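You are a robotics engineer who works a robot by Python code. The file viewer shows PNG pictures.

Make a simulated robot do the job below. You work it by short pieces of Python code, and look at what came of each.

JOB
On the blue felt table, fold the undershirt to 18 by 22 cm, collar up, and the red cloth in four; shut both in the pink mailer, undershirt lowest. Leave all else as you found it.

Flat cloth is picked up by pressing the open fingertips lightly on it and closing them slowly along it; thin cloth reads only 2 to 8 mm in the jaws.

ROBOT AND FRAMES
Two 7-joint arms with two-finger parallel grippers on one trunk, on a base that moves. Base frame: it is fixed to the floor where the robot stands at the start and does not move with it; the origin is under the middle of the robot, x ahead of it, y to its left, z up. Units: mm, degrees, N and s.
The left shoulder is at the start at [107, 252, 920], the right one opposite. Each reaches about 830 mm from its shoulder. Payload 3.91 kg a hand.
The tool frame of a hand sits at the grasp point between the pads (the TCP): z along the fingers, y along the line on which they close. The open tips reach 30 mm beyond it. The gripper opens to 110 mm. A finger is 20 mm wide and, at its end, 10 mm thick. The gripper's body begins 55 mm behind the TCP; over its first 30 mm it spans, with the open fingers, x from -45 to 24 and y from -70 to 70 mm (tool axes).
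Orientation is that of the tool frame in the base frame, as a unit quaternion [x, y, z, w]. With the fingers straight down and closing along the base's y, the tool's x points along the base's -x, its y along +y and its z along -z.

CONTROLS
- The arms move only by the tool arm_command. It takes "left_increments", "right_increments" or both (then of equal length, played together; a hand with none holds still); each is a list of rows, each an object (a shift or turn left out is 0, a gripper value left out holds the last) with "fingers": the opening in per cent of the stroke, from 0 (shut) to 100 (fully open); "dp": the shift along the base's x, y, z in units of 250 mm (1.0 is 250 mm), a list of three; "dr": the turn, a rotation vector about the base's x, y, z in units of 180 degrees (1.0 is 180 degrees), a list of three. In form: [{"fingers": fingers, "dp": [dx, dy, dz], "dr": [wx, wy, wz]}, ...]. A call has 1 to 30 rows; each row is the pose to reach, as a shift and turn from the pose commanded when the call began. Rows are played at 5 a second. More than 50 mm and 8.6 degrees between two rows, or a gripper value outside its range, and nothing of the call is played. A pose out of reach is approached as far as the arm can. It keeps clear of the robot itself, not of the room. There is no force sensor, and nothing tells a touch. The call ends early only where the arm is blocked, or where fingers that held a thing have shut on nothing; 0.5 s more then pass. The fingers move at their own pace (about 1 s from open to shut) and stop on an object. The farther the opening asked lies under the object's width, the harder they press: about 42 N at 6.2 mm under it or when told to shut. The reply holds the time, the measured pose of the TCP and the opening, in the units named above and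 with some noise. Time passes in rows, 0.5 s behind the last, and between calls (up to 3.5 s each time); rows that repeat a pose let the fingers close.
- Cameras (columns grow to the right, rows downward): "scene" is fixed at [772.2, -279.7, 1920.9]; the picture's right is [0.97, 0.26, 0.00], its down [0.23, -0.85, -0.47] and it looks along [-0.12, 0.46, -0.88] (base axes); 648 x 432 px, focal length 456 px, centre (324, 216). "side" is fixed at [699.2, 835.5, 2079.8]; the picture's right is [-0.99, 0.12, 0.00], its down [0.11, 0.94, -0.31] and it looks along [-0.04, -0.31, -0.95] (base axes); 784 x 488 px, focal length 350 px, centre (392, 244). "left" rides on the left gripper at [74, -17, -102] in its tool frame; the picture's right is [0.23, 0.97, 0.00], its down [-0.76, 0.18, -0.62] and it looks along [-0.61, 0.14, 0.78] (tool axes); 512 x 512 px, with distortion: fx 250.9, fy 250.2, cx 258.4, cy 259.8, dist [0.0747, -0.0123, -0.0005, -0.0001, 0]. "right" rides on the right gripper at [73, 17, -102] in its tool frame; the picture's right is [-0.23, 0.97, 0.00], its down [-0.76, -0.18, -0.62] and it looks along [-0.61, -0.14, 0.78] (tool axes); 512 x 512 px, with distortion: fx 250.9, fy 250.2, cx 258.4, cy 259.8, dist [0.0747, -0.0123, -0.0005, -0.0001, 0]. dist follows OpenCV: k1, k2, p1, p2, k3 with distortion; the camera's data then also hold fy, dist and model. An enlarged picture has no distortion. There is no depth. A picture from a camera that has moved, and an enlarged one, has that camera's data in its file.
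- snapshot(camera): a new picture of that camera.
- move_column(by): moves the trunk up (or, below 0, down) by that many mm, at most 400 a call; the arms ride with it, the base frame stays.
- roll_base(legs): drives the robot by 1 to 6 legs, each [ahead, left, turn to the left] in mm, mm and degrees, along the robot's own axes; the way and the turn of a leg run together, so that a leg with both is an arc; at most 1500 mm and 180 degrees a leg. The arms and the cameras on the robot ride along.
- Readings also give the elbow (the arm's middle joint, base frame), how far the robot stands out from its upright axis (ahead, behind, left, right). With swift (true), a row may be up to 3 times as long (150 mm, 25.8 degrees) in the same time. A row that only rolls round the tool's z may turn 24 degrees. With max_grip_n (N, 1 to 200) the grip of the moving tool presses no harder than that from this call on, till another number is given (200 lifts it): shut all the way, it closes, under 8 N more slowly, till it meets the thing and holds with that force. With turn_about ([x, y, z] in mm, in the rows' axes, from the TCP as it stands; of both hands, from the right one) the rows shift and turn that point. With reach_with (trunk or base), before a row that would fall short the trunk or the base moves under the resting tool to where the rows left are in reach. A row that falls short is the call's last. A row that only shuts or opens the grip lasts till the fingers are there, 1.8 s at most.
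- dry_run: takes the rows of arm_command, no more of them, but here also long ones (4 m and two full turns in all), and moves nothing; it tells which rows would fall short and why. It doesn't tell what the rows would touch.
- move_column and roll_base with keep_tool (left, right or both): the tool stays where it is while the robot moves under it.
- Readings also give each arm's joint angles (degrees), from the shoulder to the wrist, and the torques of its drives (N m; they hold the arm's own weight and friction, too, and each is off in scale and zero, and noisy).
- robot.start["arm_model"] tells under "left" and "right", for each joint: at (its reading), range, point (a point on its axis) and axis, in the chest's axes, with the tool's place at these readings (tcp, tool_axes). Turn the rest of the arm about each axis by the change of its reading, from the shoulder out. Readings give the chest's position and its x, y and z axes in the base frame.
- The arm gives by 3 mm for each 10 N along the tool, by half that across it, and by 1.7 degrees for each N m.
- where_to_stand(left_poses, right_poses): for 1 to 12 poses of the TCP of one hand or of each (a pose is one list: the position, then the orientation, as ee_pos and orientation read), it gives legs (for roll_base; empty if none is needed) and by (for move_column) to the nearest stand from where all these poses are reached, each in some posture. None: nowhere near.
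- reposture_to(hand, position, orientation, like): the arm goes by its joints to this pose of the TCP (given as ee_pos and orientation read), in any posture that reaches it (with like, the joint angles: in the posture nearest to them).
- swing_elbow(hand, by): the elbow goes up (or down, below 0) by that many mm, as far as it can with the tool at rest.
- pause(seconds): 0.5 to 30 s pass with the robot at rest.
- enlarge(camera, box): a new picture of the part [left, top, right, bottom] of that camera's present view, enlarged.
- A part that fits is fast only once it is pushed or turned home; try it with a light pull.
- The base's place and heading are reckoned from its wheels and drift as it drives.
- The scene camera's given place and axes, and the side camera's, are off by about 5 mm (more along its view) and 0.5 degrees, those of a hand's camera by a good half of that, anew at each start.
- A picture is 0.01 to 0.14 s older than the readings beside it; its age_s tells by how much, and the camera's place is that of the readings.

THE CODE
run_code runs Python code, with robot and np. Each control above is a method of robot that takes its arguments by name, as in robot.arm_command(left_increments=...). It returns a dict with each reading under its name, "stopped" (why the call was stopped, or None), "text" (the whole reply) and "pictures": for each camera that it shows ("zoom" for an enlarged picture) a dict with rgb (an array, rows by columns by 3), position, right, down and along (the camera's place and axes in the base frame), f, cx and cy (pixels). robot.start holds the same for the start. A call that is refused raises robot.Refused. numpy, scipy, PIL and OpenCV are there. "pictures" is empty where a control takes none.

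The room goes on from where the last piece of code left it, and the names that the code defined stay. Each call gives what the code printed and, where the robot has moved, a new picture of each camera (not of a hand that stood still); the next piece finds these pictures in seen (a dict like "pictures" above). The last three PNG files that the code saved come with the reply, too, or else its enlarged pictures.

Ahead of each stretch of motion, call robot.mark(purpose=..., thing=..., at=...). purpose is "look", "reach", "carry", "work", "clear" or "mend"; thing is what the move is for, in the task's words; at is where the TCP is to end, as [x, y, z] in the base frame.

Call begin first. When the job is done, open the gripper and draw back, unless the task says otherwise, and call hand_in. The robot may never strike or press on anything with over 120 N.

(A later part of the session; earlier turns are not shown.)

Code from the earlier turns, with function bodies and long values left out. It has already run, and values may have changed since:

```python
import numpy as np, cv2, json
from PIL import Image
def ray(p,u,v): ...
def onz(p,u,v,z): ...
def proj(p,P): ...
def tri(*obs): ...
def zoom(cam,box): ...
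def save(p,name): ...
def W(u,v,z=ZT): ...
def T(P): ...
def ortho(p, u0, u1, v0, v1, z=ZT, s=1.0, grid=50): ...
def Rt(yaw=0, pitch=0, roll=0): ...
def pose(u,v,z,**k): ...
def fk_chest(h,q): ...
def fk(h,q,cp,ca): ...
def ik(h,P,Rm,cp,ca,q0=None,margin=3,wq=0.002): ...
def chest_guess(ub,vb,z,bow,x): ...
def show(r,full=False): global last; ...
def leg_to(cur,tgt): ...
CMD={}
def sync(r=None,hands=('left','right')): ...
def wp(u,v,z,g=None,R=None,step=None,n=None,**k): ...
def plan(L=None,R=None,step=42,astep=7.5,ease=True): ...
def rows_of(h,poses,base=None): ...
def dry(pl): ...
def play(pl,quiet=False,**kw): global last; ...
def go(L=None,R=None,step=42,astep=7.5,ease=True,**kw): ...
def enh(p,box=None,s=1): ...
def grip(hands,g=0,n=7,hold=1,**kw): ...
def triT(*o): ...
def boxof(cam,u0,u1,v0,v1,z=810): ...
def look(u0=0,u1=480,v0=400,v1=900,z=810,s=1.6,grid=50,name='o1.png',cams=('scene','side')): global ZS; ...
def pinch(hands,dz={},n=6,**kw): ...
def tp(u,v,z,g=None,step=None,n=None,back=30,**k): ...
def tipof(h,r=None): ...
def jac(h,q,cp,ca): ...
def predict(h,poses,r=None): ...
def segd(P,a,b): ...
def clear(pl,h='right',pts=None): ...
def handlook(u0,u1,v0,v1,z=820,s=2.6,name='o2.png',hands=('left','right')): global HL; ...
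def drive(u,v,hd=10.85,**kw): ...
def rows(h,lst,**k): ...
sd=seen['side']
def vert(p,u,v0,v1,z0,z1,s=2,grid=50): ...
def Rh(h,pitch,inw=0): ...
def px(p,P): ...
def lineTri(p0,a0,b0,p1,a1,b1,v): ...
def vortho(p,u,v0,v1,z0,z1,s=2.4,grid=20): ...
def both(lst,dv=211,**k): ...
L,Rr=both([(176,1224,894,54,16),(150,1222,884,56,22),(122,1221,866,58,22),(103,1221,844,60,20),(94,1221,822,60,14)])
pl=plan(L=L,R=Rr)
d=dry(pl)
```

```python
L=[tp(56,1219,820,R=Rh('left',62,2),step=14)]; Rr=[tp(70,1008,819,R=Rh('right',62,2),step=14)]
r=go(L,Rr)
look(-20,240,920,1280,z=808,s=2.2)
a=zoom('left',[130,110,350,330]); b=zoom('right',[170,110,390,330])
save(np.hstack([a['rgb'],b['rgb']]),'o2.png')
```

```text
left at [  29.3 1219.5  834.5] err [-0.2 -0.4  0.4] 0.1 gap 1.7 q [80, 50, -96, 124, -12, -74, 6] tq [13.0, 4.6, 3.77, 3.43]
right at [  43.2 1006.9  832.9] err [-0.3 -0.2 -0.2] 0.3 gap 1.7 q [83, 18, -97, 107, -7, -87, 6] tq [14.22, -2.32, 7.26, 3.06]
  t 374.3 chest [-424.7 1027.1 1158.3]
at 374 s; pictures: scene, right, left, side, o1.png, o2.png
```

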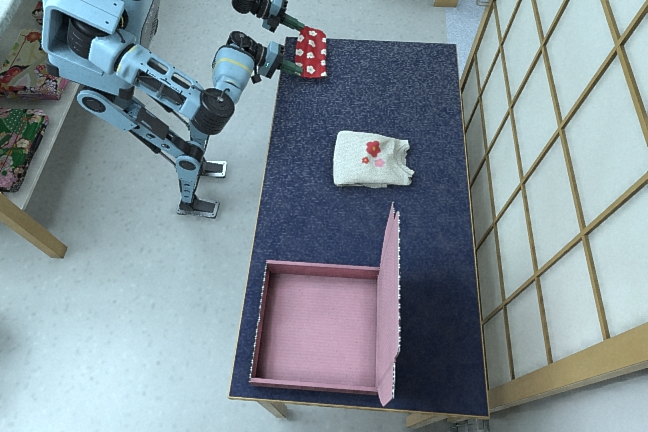

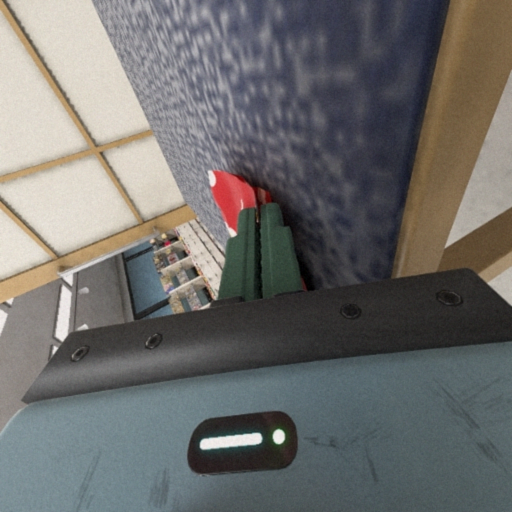

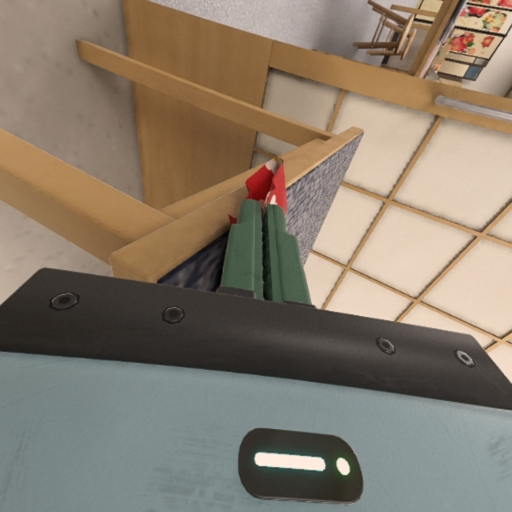

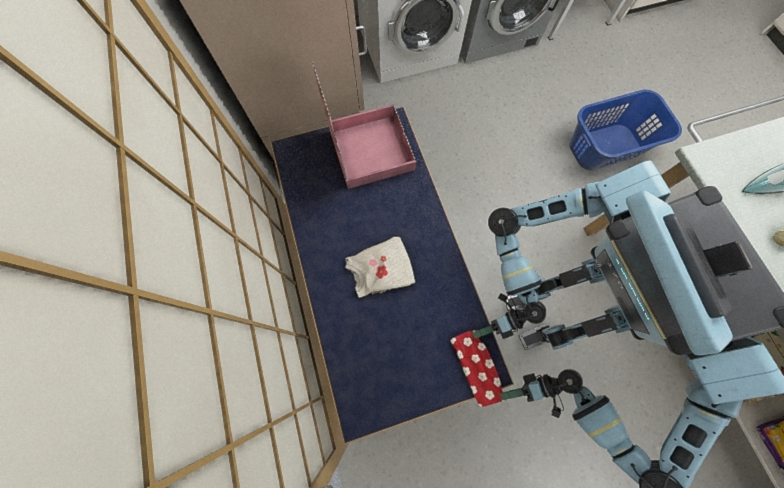

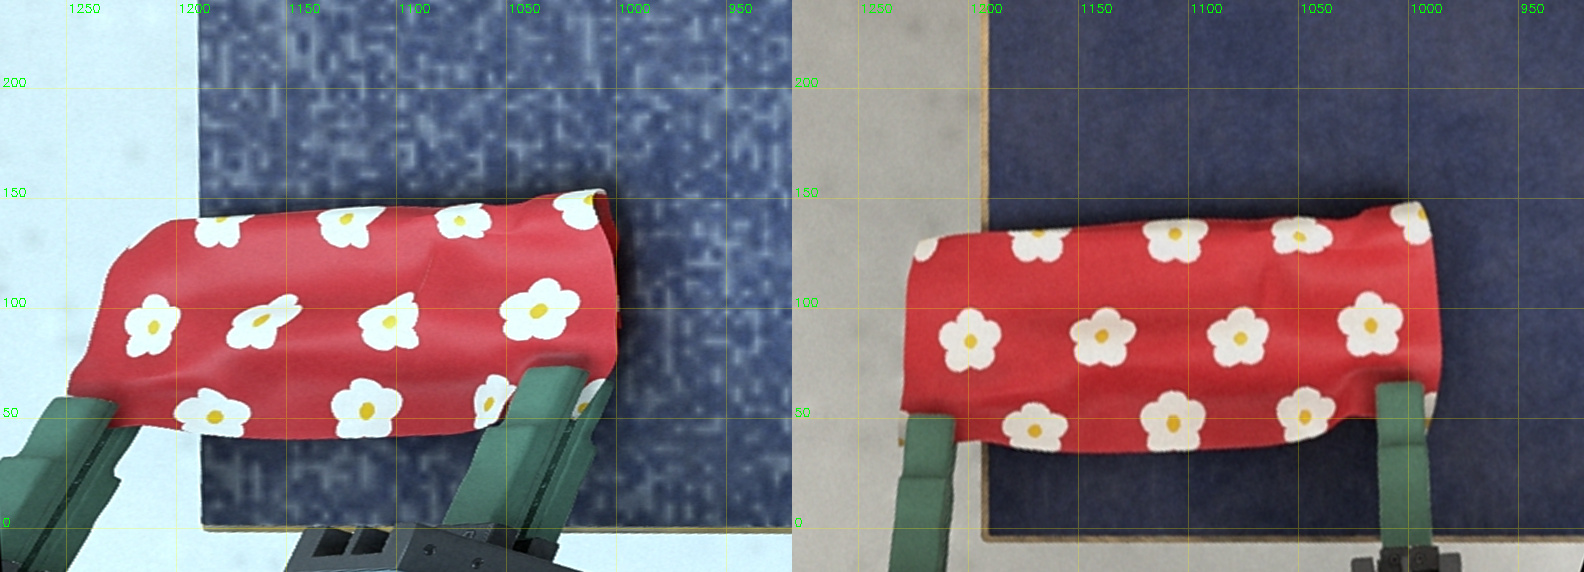

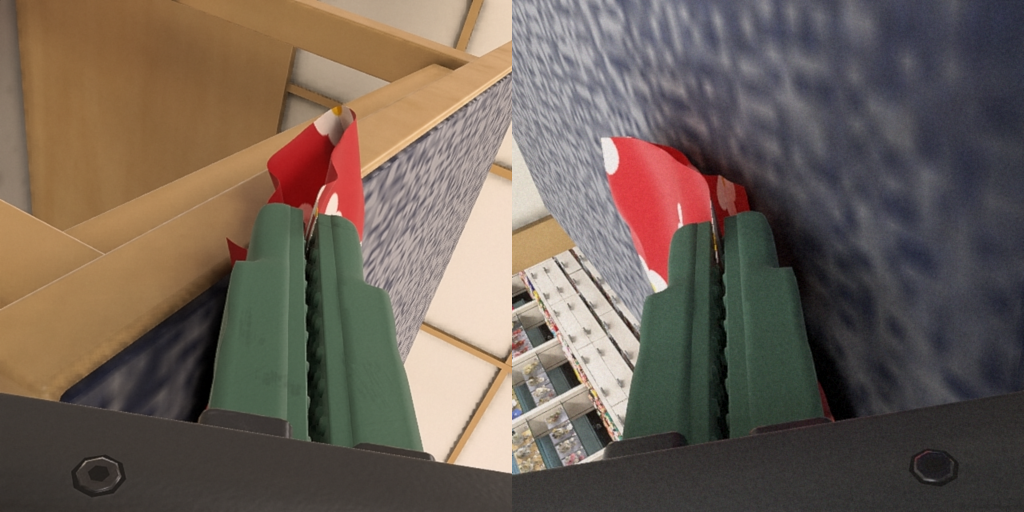

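```python
cp=np.array(last['chest position']); ca=np.array(last['chest axes'])
for dv,du in((0,0),(100,0),(100,100),(0,120)):
    for inw in (90,75):
        w=tp(90,1208,803,R=Rh('left',88,inw))
        q,e=ik('left',w['p'],w['R'].as_matrix(),cp+W(du,dv,0)-W(0,0,0),ca,last['left_joint angles'])
        print(du,dv,inw,q.round().tolist(),round(e,1),T(fk('left',q,cp+W(du,dv,0)-W(0,0,0),ca)[2][3]))
L=[tp(56,1219,815,R=Rh('left',62,2),g=0),tp(59,1219,821,R=Rh('left',62,2),g=16,n=2),tp(20,1225,822,R=Rh('left',64,5),g=22,step=20),tp(20,1265,822,R=Rh('left',75,40),g=50),tp(88,1255,812,R=Rh('left',86,85),g=84)]
pl=plan(L=L); d=dry(pl)
o=predict('left',pl['left'])
for x in o[::3]+[o[-1]]: print(x[0].round().astype(int).tolist(),x[1],x[2])
```

```text
0 0 90 [79.0, 35.0, -84.0, 43.0, -6.0, 80.0, -32.0] 0.0 [-168.  1443.5  979.2]
0 0 75 [70.0, 46.0, -76.0, 66.0, -3.0, 57.0, -35.0] 0.0 [-218.3 1494.1  973.7]
0 100 90 [78.0, 30.0, -84.0, 52.0, -7.0, 66.0, -31.0] 0.0 [-159.  1517.7  969.3]
0 100 75 [65.0, 37.0, -68.0, 72.0, -14.0, 45.0, -30.0] 0.0 [-212.4 1555.3  940.1]
100 100 90 [70.0, 45.0, -82.0, 82.0, -8.0, 51.0, -35.0] 0.0 [-119.  1590.7  968.9]
100 100 75 [49.0, 46.0, -59.0, 94.0, -19.0, 35.0, -30.0] 0.0 [-188.1 1600.7  928.2]
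120 0 90 [68.0, 55.0, -82.0, 81.0, -6.0, 63.0, -38.0] 0.0 [-133.7 1534.1  994.8]
120 0 75 [47.0, 59.0, -59.0, 93.0, -8.0, 47.0, -39.0] 0.0 [-196.  1548.5  972.9]
dry 17 rows: every row is in reach
[80, 50, -96, 124, -13, -74, 7] [-210.6 1512.2 1008.5] [-137.5 1225.8  919.5]
[78, 53, -97, 128, -17, -74, 7] [-224.  1524.3 1011.3] [-161.2 1236.   920.6]
[78, 65, -100, 127, -34, -48, 14] [-272.8 1567.4 1043.5] [-170.8 1312.8  901.9]
[71, 73, -92, 115, -89, -21, 59] [-310.  1586.7 1059.8] [-141.3 1402.5  878.5]
[89, 63, -108, 91, -148, -38, 122] [-249.  1561.9 1062.5] [ -50.9 1448.4  854.8]
[92, 46, -114, 58, -161, -71, 136] [-175.1 1495.4 1037.7] [  52.7 1472.2  830.8]
[91, 42, -114, 51, -162, -77, 137] [-164.3 1478.6 1029.4] [  68.9 1473.6  827.3]
at 374 s; pictures: scene, side
```

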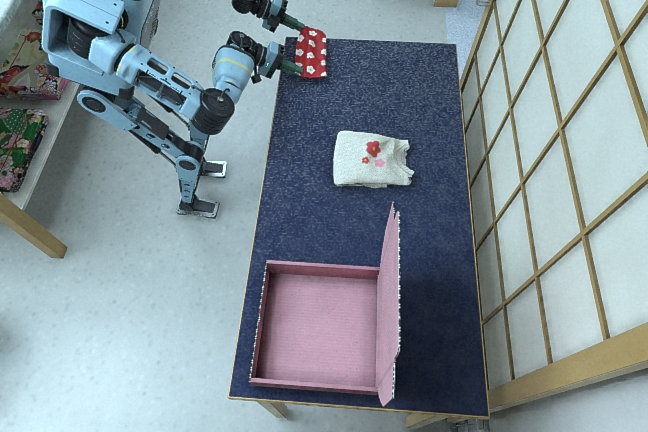

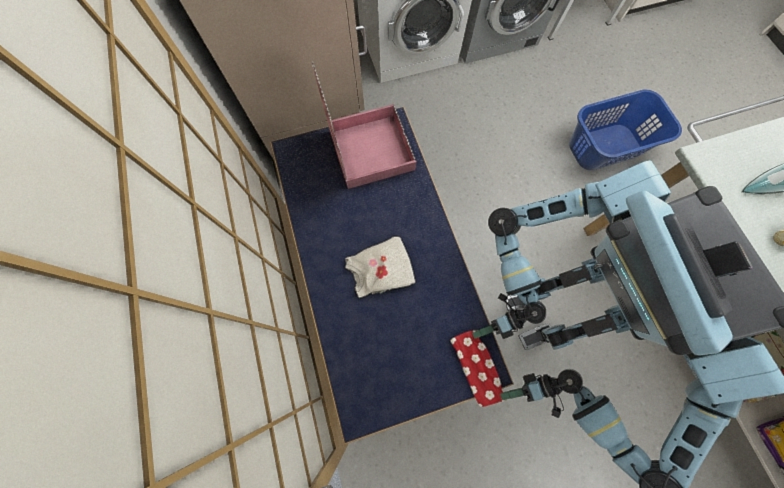

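```python
for pm in (50,56,62,68):
    L=[tp(56,1219,815,R=Rh('left',62,2),g=0),tp(59,1219,821,R=Rh('left',62,2),g=16,n=2),tp(20,1225,822,R=Rh('left',62,5),g=22,step=20),tp(25,1270,822,R=Rh('left',pm,40),g=45),tp(60,1275,818,R=Rh('left',pm,70),g=65),tp(88,1255,812,R=Rh('left',86,85),g=84)]
    pl=plan(L=L); o=predict('left',pl['left'])
    print(pm,len(o),[x[0][4:].round().astype(int).tolist() for x in o[6::2]+[o[-1]]])
```

```text
50 20 [[-8, -48, -4], [10, -26, -23], [39, -6, -52], [32, 17, -44], [18, 34, -37], [23, 53, -44], [28, 74, -47], [30, 79, -47]]
56 19 [[-13, -46, 0], [-5, -22, -12], [9, 0, -28], [8, 21, -28], [11, 40, -35], [18, 61, -42], [22, 78, -44], [22, 78, -44]]
62 18 [[-20, -44, 4], [-25, -18, 4], [-32, 7, 5], [-32, 30, -1], [-23, 50, -15], [-16, 71, -26], [-15, 77, -27]]
68 17 [[-28, -42, 9], [-53, -16, 27], [-155, -14, 127], [-164, -35, 140], [-162, -58, 137], [-160, -78, 137], [-160, -78, 137]]
at 374 s; pictures: none, as the robot has not moved
```

```python
robot.mark(purpose='clear',thing='red cloth, corners after first fold',at=W(-5,1225,836).tolist())
L=[tp(57,1219,815,R=Rh('left',62,2),g=0,step=8),tp(60,1219,820,R=Rh('left',62,2),g=16,n=2),tp(60,1219,820,R=Rh('left',62,2),g=16,n=1),tp(22,1222,820,R=Rh('left',62,3),g=20,step=16)]
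Rr=[tp(71,1008,814,R=Rh('right',62,2),g=0,step=8),tp(74,1008,820,R=Rh('right',62,2),g=16,n=2),tp(74,1008,820,R=Rh('right',62,2),g=16,n=1),tp(34,1006,822,R=Rh('right',62,2),g=20,step=16)]
pl1=plan(L=L,R=Rr,ease=False)
sv={h:dict(CMD[h]) for h in CMD}
for h in pl1: CMD[h]=dict(pl1[h][-1])
L=[tp(22,1272,822,R=Rh('left',59,40),g=45),tp(60,1278,818,R=Rh('left',59,70),g=65),tp(88,1255,808,R=Rh('left',86,85),g=84)]
Rr=[tp(-10,985,860,R=Rh('right',60,2),g=30),tp(-30,960,890,R=Rh('right',58,2),g=30),None]
pl2=plan(L=L,R=Rr)
for h in sv: CMD[h]=sv[h]
d=dry({h:pl1[h]+pl2[h] for h in pl1})
if 'every row' in d['text']:
    r=play(pl1,quiet=True)
    robot.mark(purpose='reach',thing='red cloth, left end of the strip',at=W(88,1240,805).tolist())
    r=play(pl2)
    look(-20,240,920,1280,z=808,s=2.2)
    A0={'left':zoom('left',[150,100,350,300])}
    save(A0['left']['rgb'],'o2.png')
```

```text
dry 22 rows: every row is in reach
left at [  85.1 1284.6  810.3] err [-0.3 -0.2  0.2] 0.1 gap 84.6 q [84, 43, -96, 50, 5, 77, -37] tq [18.14, 6.22, 2.55, -0.46]
right at [-56.4 958.8 905.6] err [-1.  -0.3 -0.3] 0.3 gap 29.8 q [84, 26, -95, 136, -2, -107, 2] tq [11.88, -0.86, 6.21, 2.95]
  t 379.8 chest [-424.5 1027.3 1157.9]
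at 380 s; pictures: scene, right, left, side, o1.png, o2.png
```

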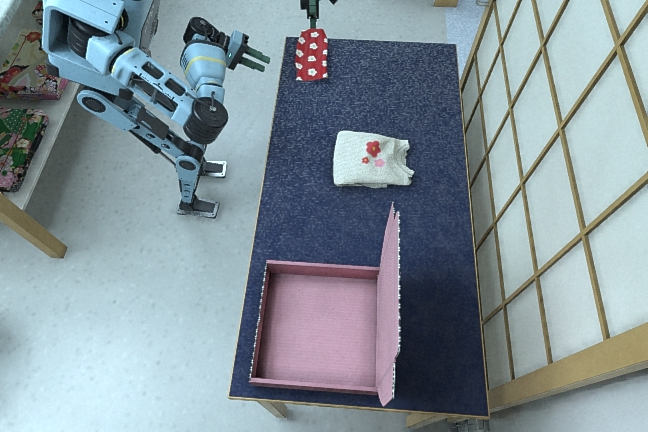

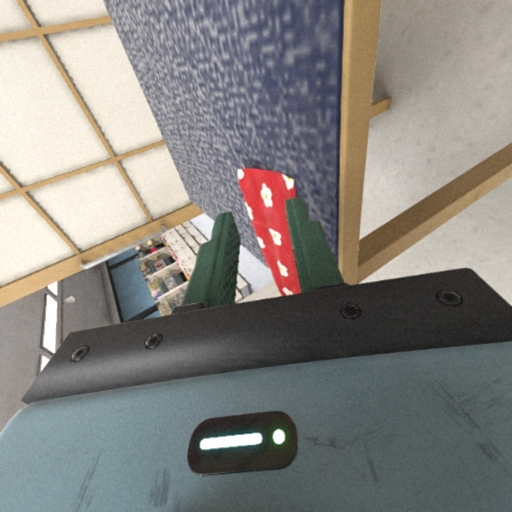

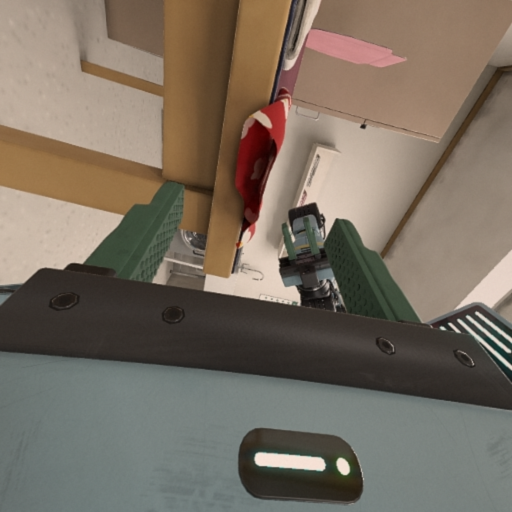

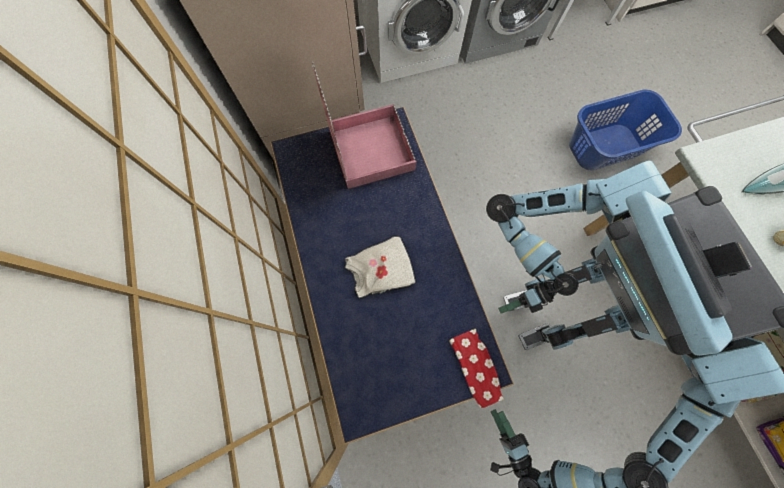

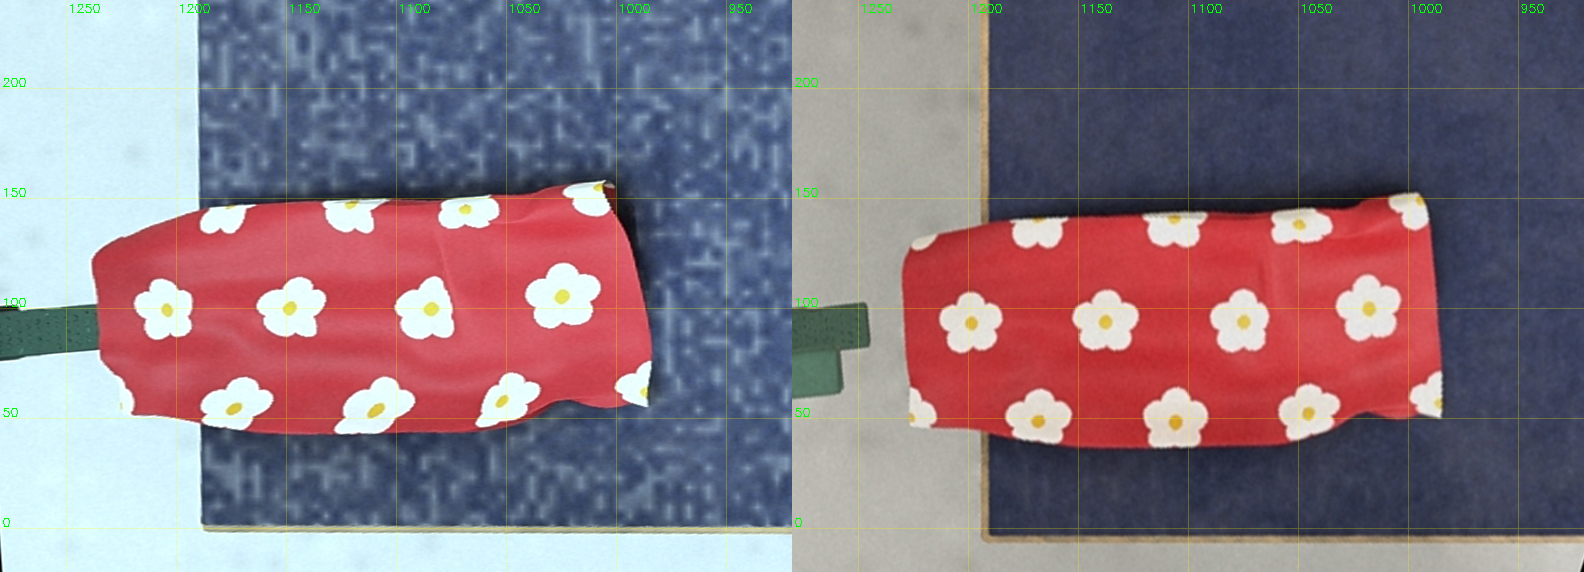

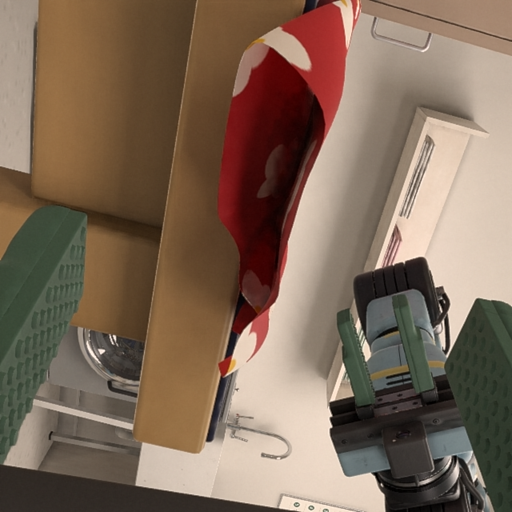

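```python
r=go(L=[tp(97,1228,817,R=Rh('left',88,88),g=84)],step=18)
A1={'left':zoom('left',[130,120,330,320])}
save(np.hstack([A0['left']['rgb'],A1['left']['rgb']]),'o2.png'); print(tipof('left'))
```

```text
left at [  95.7 1257.5  818.3] err [-0.3 -0.5  0.3] 0.2 gap 84.6 q [84, 38, -96, 46, 4, 79, -35] tq [18.91, 6.08, 2.65, -0.02]
  t 380.6 chest [-424.4 1027.2 1157.9]
[  96.8 1227.5  817.3]
at 381 s; pictures: scene, left, side, o2.png
```

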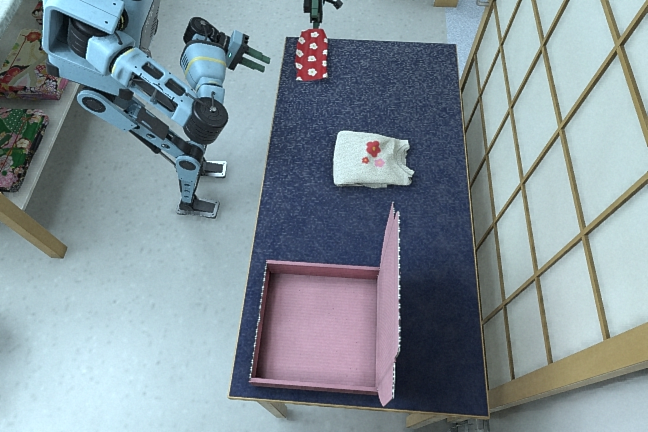

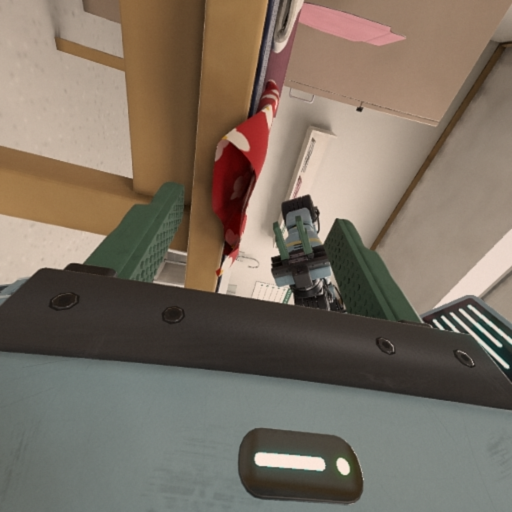

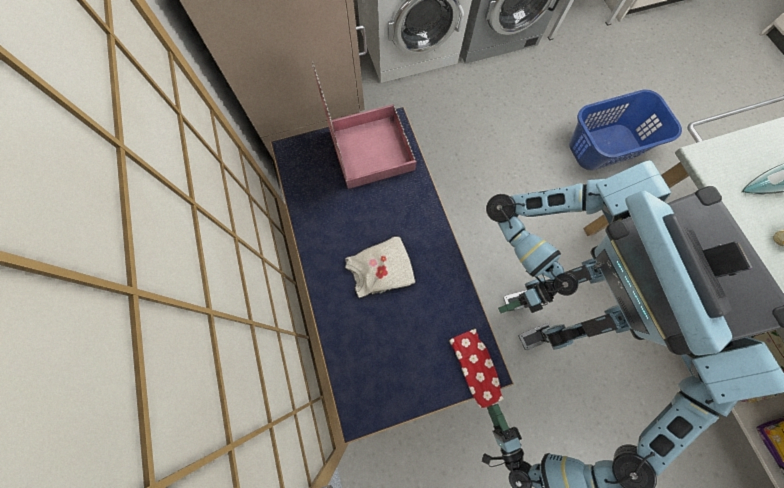

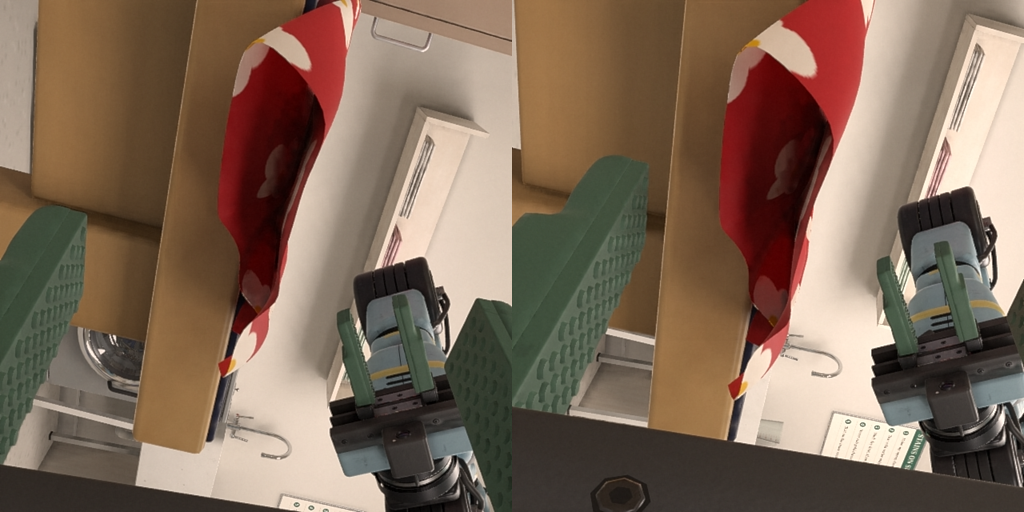

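```python
def onv(p,x,y,v):
    o,d=ray(p,x,y); o2=T(o); d2=(T(o+d*1000)-o2)/1000; return (o2+d2*(v-o2[1])/d2[1]).round(1)
for n,a,b in [('fold flower',(257,42),(752,43)),('bottom bend',(219,215),(722,222)),('bottom corner',(235,332),(750,340)),('top corner',(223,377),(736,400)),('petal',(233,97),(729,102))]:
    print(n,triT((A0['left'],*a),(A1['left'],b[0]-512,b[1])),[onv(A1['left'],b[0]-512,b[1],v).tolist() for v in(1215,1225,1235)])
def lineTriU(p0,a0,b0,p1,a1,b1,u):
    M=[];c=[]
    for p,a,b in((p0,a0,b0),(p1,a1,b1)):
        o,d1=ray(p,*a);_,d2=ray(p,*b);n=np.cross(d1,d2);M.append(n);c.append(n@o)
    eu=W(1,0,0)-W(0,0,0);M.append(eu);c.append(eu@W(u,0,0))
    return T(np.linalg.solve(np.array(M),np.array(c)))
print(lineTriU(A0['left'],(196,5),(133,435),A1['left'],(687-512,5),(649-512,420),90))
print('table corner',[onv(A0['left'],133,440,v).tolist() for v in(1198,1202,1206)])
```

```text
fold flower (array([ 135.1, 1226.9,  790.5]), [0.0, 0.0]) [[132.6, 1215.0, 789.3], [134.7, 1225.0, 790.3], [136.8, 1235.0, 791.4]]
bottom bend (array([  91.2, 1214.8,  788.6]), [0.2, 0.2]) [[91.4, 1215.0, 788.4], [96.3, 1225.0, 789.4], [101.2, 1235.0, 790.5]]
bottom corner (array([  54.9, 1210. ,  800.1]), [0.0, 0.0]) [[58.5, 1215.0, 800.3], [65.7, 1225.0, 800.5], [72.9, 1235.0, 800.8]]
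top corner (array([  51.5, 1232.5,  799.8]), [0.2, 0.2]) [[36.2, 1215.0, 799.5], [44.9, 1225.0, 799.8], [53.6, 1235.0, 800.1]]
petal (array([ 122.3, 1223.7,  787.3]), [0.0, 0.0]) [[119.7, 1215.0, 786.3], [122.7, 1225.0, 787.5], [125.7, 1235.0, 788.7]]
[  90.  1196.5  771.7]
table corner [[-4.9, 1198.0, 772.2], [-1.7, 1202.0, 772.7], [1.4, 1206.0, 773.3]]
at 381 s; pictures: none, as the robot has not moved
```

```python
seq=[(1215,817,84),(1207,817,82),(1205,816,72),(1205,814,58),(1205,812,44),(1205,809,30),(1205,807,16),(1205,806,5),(1205,805.5,0),(1205,805.5,0)]
r=play({'left':rows('left',[(100,v,z,g) for v,z,g in seq],R=Rh('left',88,88))})
print(tipof('left'))
a=zoom('left',[180,110,340,290]); save(a['rgb'],'o2.png')
look(-20,240,920,1280,z=808,s=2.2)
```

```text
left at [  98.5 1234.8  806.7] err [-0.5 -0.2  0.2] 0.1 gap 1.9 q [83, 35, -95, 44, 4, 78, -36] tq [18.79, 5.0, 2.21, -0.11]
  t 382.9 chest [-424.4 1027.2 1157.8]
[  99.6 1204.9  805.7]
at 383 s; pictures: scene, left, side, o2.png, o1.png
```

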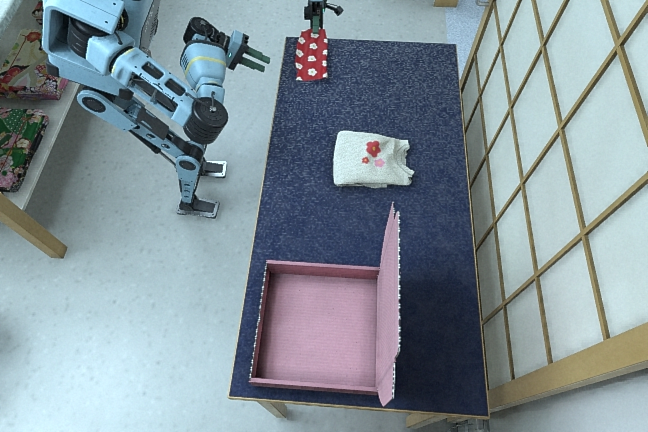

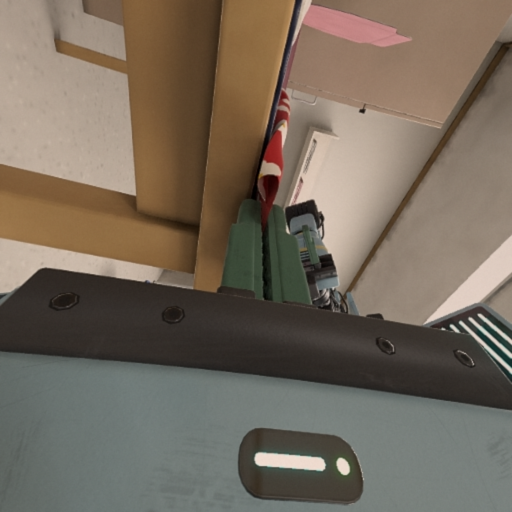

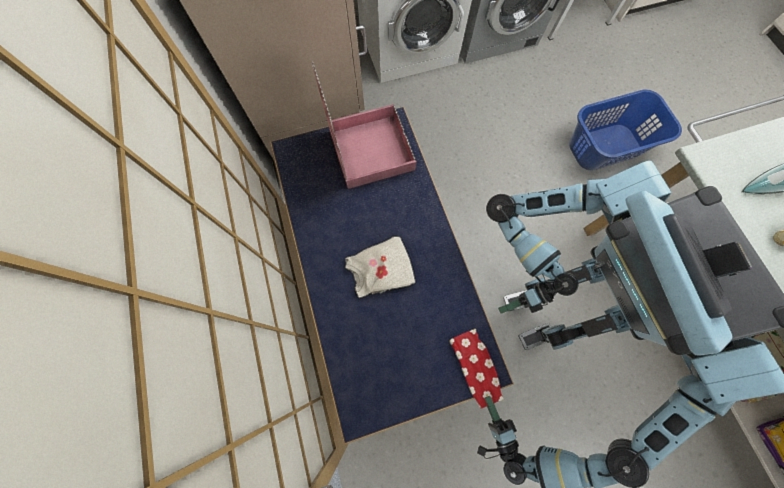

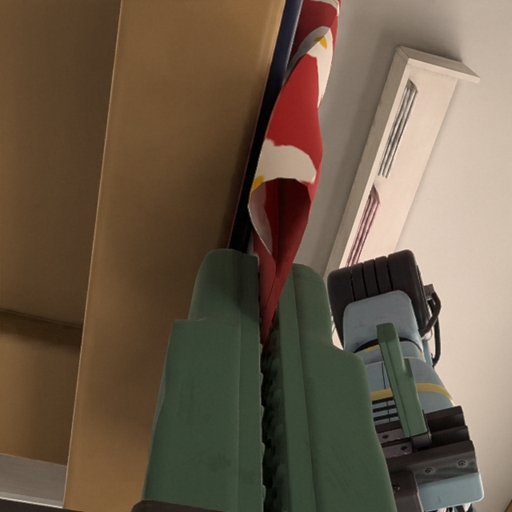

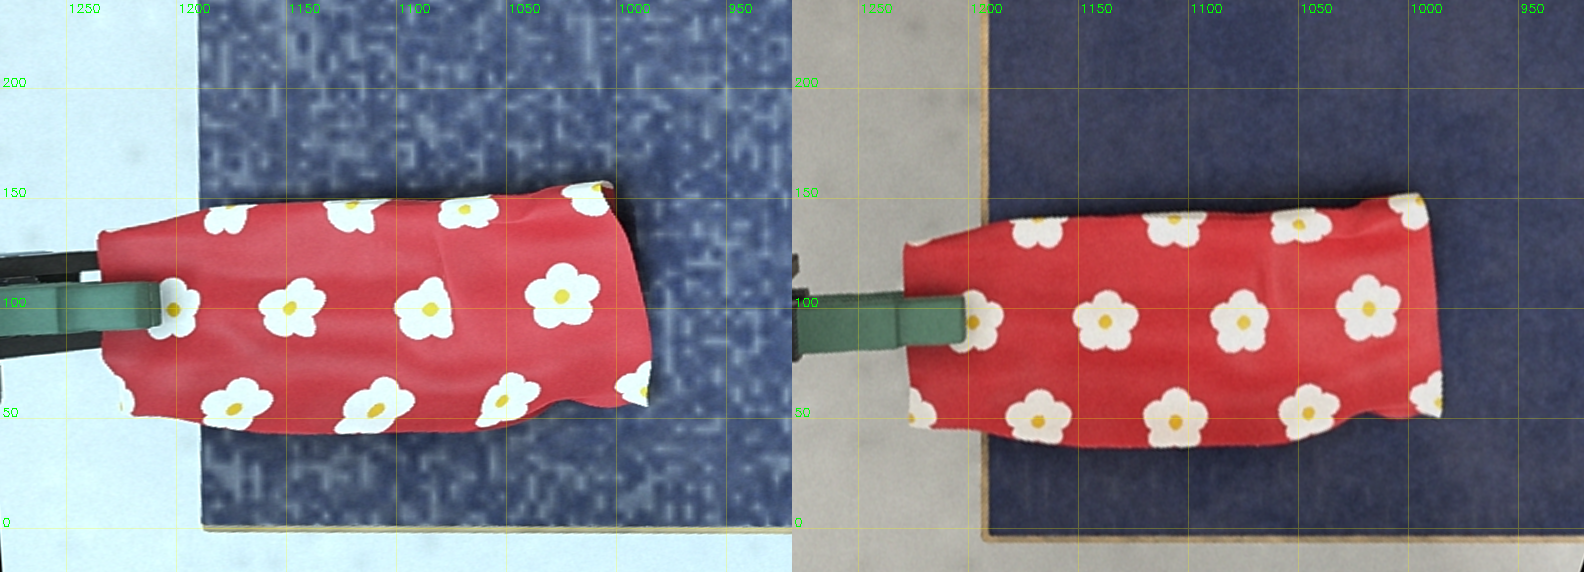

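```python
for pm in (50,55,60,65):
    L=[tp(100,1200,835,R=Rh('left',85,88),step=20),tp(100,1130,940,R=Rh('left',72,85)),tp(98,1060,1035,R=Rh('left',pm,72)),tp(50,1000,1045,R=Rh('left',pm,40)),tp(20,980,1045,R=Rh('left',55,4))]
    Rr=[tp(-30,940,900,R=Rh('right',55,2)),tp(-10,830,930,R=Rh('right',45,2)),tp(10,740,950,R=Rh('right',30,0)),tp(20,700,960,R=Rh('right',20,0)),None]
    pl=plan(L=L,R=Rr,step=38); o=predict('left',pl['left'])
    print(pm,len(o),[x[0][3:].round().astype(int).tolist() for x in o[4::2]+[o[-1]]])
    d=dry(pl)
o=predict('right',pl['right']); print(o[-1])
```

```text
50 19 [[83, -6, 46, -15], [95, -15, 30, 8], [101, -19, 21, 34], [112, -14, 1, 51], [120, 2, -15, 63], [124, 25, -24, 65], [123, 56, -38, 51], [119, 68, -55, 45], [119, 68, -55, 45]]
dry 19 rows: every row is in reach
55 19 [[83, -6, 46, -15], [95, -14, 30, 5], [102, -17, 19, 29], [114, -12, -4, 44], [123, 4, -22, 55], [125, 26, -32, 58], [123, 54, -44, 50], [119, 67, -56, 45], [119, 67, -56, 45]]
dry 19 rows: every row is in reach
60 19 [[82, -6, 46, -15], [95, -12, 30, 3], [103, -15, 17, 24], [116, -10, -9, 37], [125, 6, -31, 46], [127, 27, -41, 51], [124, 52, -48, 49], [119, 67, -56, 45], [119, 67, -56, 45]]
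dry 19 rows: every row is in reach
65 19 [[83, -6, 46, -15], [95, -11, 30, 1], [104, -13, 14, 19], [118, -8, -14, 29], [127, 8, -39, 35], [128, 28, -52, 40], [124, 50, -59, 42], [119, 65, -64, 41], [119, 65, -64, 41]]
dry 19 rows: every row is in reach
(array([101.91952635,  67.76229584, -70.72078036, 122.21244771,
        73.2853065 , -86.05928247, -37.7776357 ]), array([-262.8,  475.8, 1122.8]), array([ -55.3,  700.1, 1166.7]), array([  9.7, 700. , 988.2]))
at 383 s; pictures: scene, side
```

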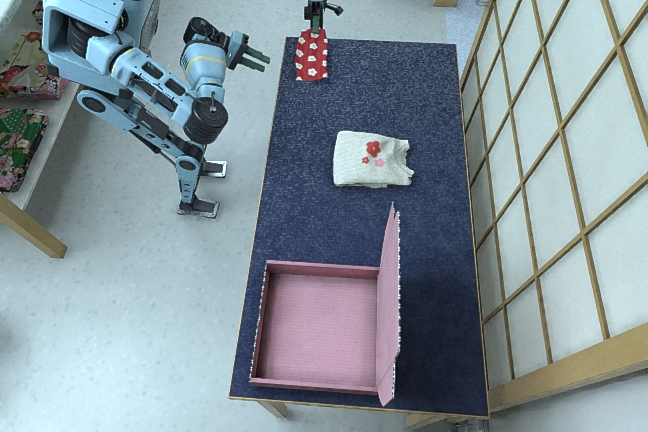

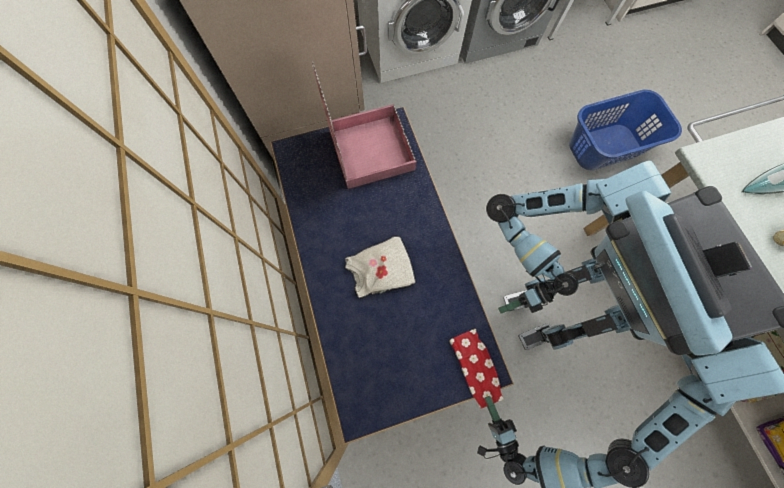

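```python
robot.mark(purpose='work',thing='red cloth, second fold',at=W(-5,550,1062).tolist())
pm=58
L=[tp(100,1200,835,R=Rh('left',85,88),step=20),tp(100,1130,940,R=Rh('left',72,85)),tp(98,1060,1035,R=Rh('left',pm,72)),tp(55,1000,1045,R=Rh('left',pm,40)),tp(30,980,1045,R=Rh('left',55,2))]
Rr=[tp(-30,940,900,R=Rh('right',55,2)),tp(-15,840,925,R=Rh('right',45,2)),tp(-5,760,945,R=Rh('right',35,0)),tp(0,730,950,R=Rh('right',30,0)),None]
pl=plan(L=L,R=Rr,step=38); d=dry(pl)
if 'every row' in d['text']:
    r=play(pl)
    if r['left_finger_gap']>0.8:
        r=drive(-465,600); CMD['left']['g']=0
        print(tipof('left'),tipof('right'))
        handlook(-120,200,380,720,z=805,s=2,hands=('left',))
```

```text
dry 19 rows: every row is in reach
left at [   4.9  980.6 1062.4] err [-0.5 -0.3  0.2] 0.2 gap 1.9 q [156, -2, -118, 117, 63, -73, 36] tq [15.26, 6.02, 2.68, -4.04]
right at [-15.8 730.4 975.7] err [-0.8  0.4 -0.3] 0.1 gap 29.8 q [97, 70, -72, 135, 60, -82, -26] tq [11.02, 2.78, 7.8, -0.05]
  t 387.2 chest [-424.2 1027.3 1157.4]
t 391.6 stopped: None
left T [   3.6  555.  1062.3] gap 1.9 q [155.7, -2.1, -117.7, 116.8, 62.7, -73.0, 35.7] elb [-145.4  808.9 1351. ]
right T [-14.3 304.2 976. ] gap 29.8 q [97.4, 69.9, -71.5, 134.9, 59.6, -81.7, -26.2] elb [-271.8   42.  1114.1]
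base [-38.8, 284.6, 10.7] chest [-426.2  596.8 1157.5] bow 25.6 [-411.0, 103.0]
base T [-466.1  589.9    0. ] [3.0, -429.0, 0.75]
[  28.2  554.4 1045.1] [8.000e-01 3.044e+02 9.501e+02]
at 392 s; pictures: scene, right, left, side, o2.png
```

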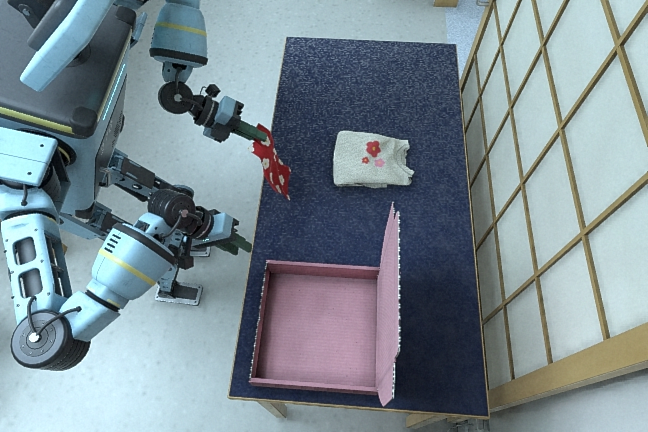

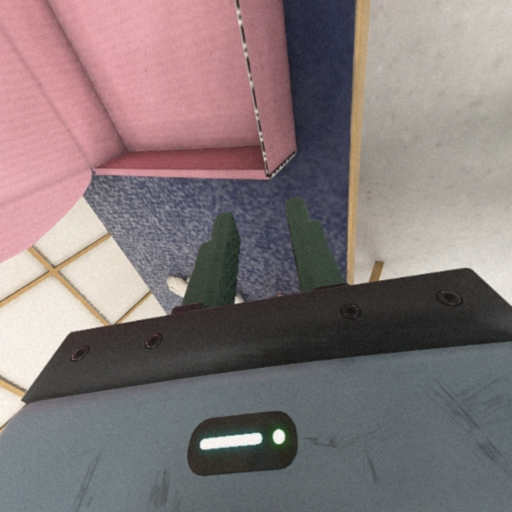

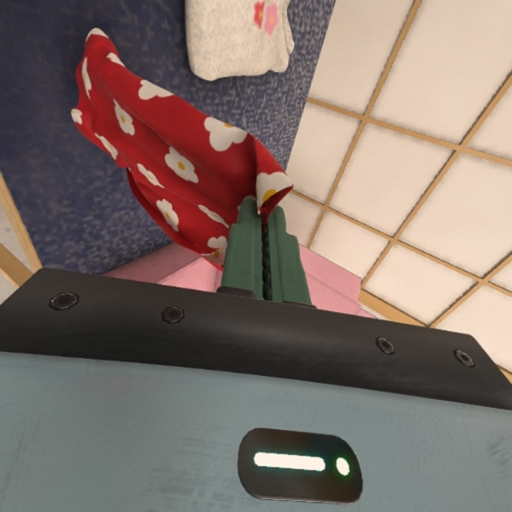

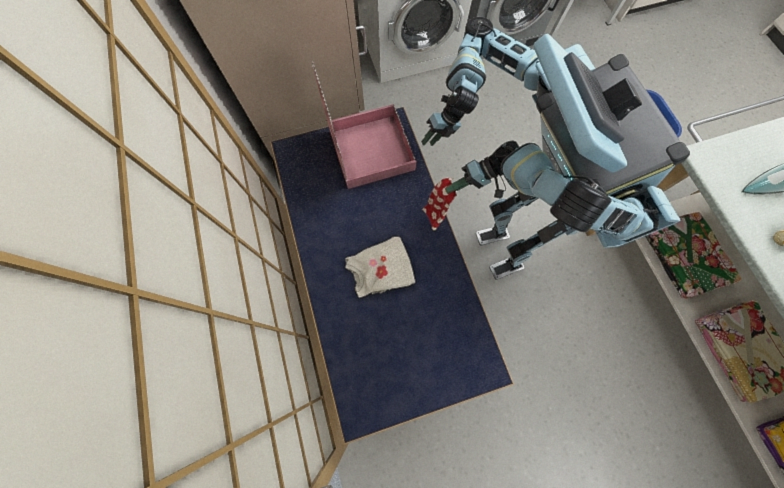

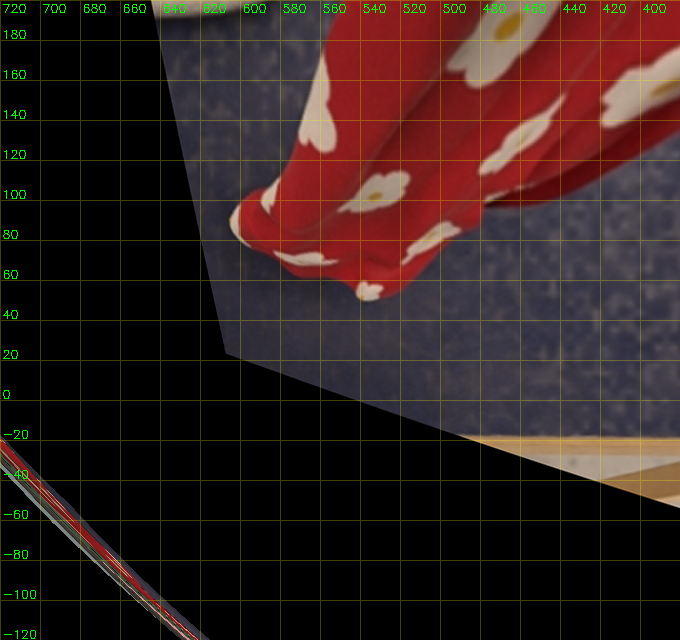

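```python
print('basket',[T(onz(seen['side'],x,y,z)).round().tolist() for x,y,z in((584,168,0),(575,108,260),(585,160,260),(681,133,260),(655,90,260))])
print('basket(old px)',[T(onz(sd,x,y,260)).round().tolist() for x,y in((576,108),(590,160),(681,133),(655,90))])
a=zoom('scene',[235,105,315,210]); b=zoom('side',[405,160,475,240]); c=zoom('left',[50,10,310,290])
save(np.hstack([np.array(Image.fromarray(x['rgb']).resize((520,620))) for x in(a,b,c)]),'o1.png')
handlook(-80,360,0,400,z=805,s=1.8,hands=('right',))
```

```text
basket [[-1240.0, 218.0, 0.0], [-1184.0, -87.0, 260.0], [-1070.0, 268.0, 260.0], [-1717.0, 276.0, 260.0], [-1736.0, -58.0, 260.0]]
basket(old px) [[-1190.0, -85.0, 260.0], [-1098.0, 277.0, 260.0], [-1717.0, 276.0, 260.0], [-1736.0, -58.0, 260.0]]
at 392 s; pictures: o1.png, o2.png
```

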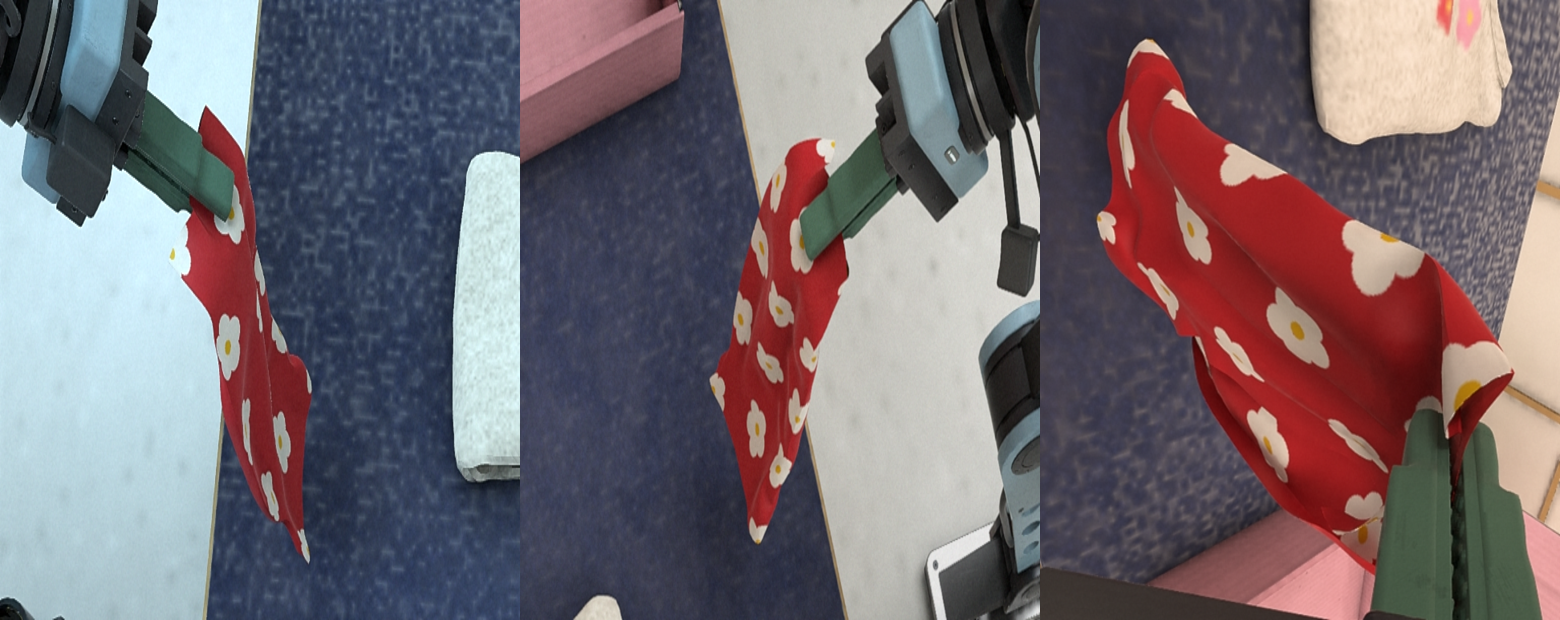

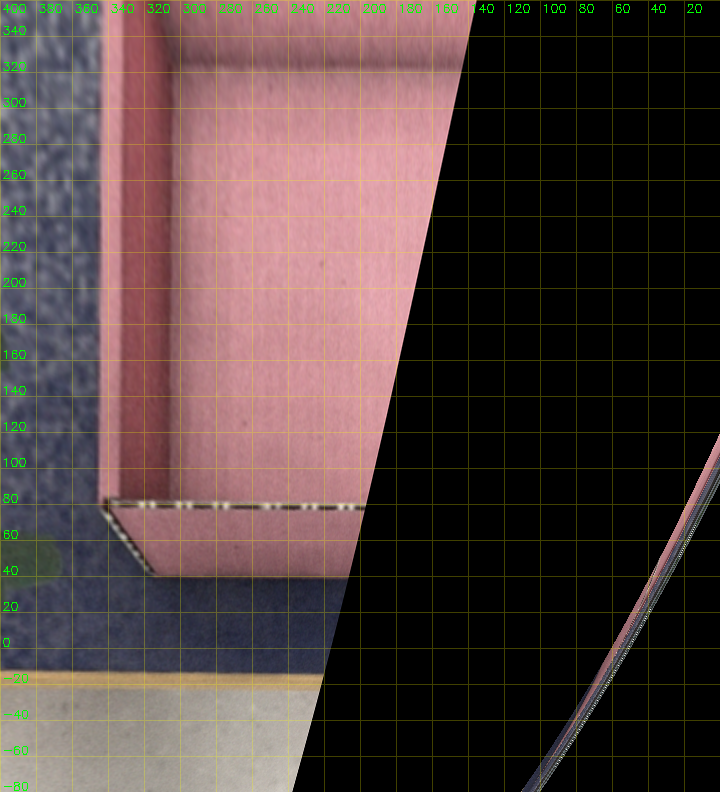

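```python
fa=lambda x,y:(a,x*648/520,y*432/620); fb=lambda x,y:(b,(x-520)*784/520,y*488/620)
print('right corner',triT(fa(307,561),fb(711,378)))
print('left corner',triT(fa(309,380),fb(758,542)))
print('top right corner',triT(fa(168,255),fb(835,140)))
print('top left corner',triT(fa(205,106),fb(848,275)))
print('finger',triT(fa(230,200),fb(806,235)), tipof('left'))
```

```text
right corner (array([ 84.3, 504.8, 844.9]), [1.3, 1.3])
left corner (array([ 74.4, 601.8, 850.8]), [3.1, 3.1])
top right corner (array([-6.0000e-01,  5.1540e+02,  1.0567e+03]), [0.3, 0.3])
top left corner (array([  17.2,  582.5, 1068.9]), [1.3, 1.3])
finger (array([  37.6,  548.6, 1053.2]), [1.6, 1.6]) [  28.2  554.4 1045.1]
at 392 s; pictures: none, as the robot has not moved
```

```python
def lone(lst,v=554): return [tp(u,v,z,R=Rh('left',p,2),step=s) for u,z,p,s in lst]
pl=plan(L=lone([(-55,1040,36,35),(-62,968,32,28),(-20,962,36,24),(30,932,42,22),(70,895,48,20)])); d=dry(pl)
print(predict('left',pl['left'])[-1])
if 'every row' in d['text']:
    r=play(pl)
    look(-80,200,400,720,z=805,s=2.2)
```

```text
dry 14 rows: every row is in reach
(array([ 137.57754222,   -7.01434536, -130.27072635,  104.40523809,
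         51.32422382,  -64.42014035,   38.51717997]), array([ -97. ,  785.1, 1253.1]), array([ -93.4,  559.7, 1042.2]), array([ 47.7, 554.8, 915.1]))
left at [ 48.  553.6 915. ] err [ 0.3 -1.2 -0.1] 0.2 gap 1.9 q [135, -5, -127, 104, 50, -68, 36] tq [17.85, 4.29, 3.33, -2.31]
  t 395.1 chest [-425.8  596.  1156.5]
at 395 s; pictures: scene, left, side, o1.png
```

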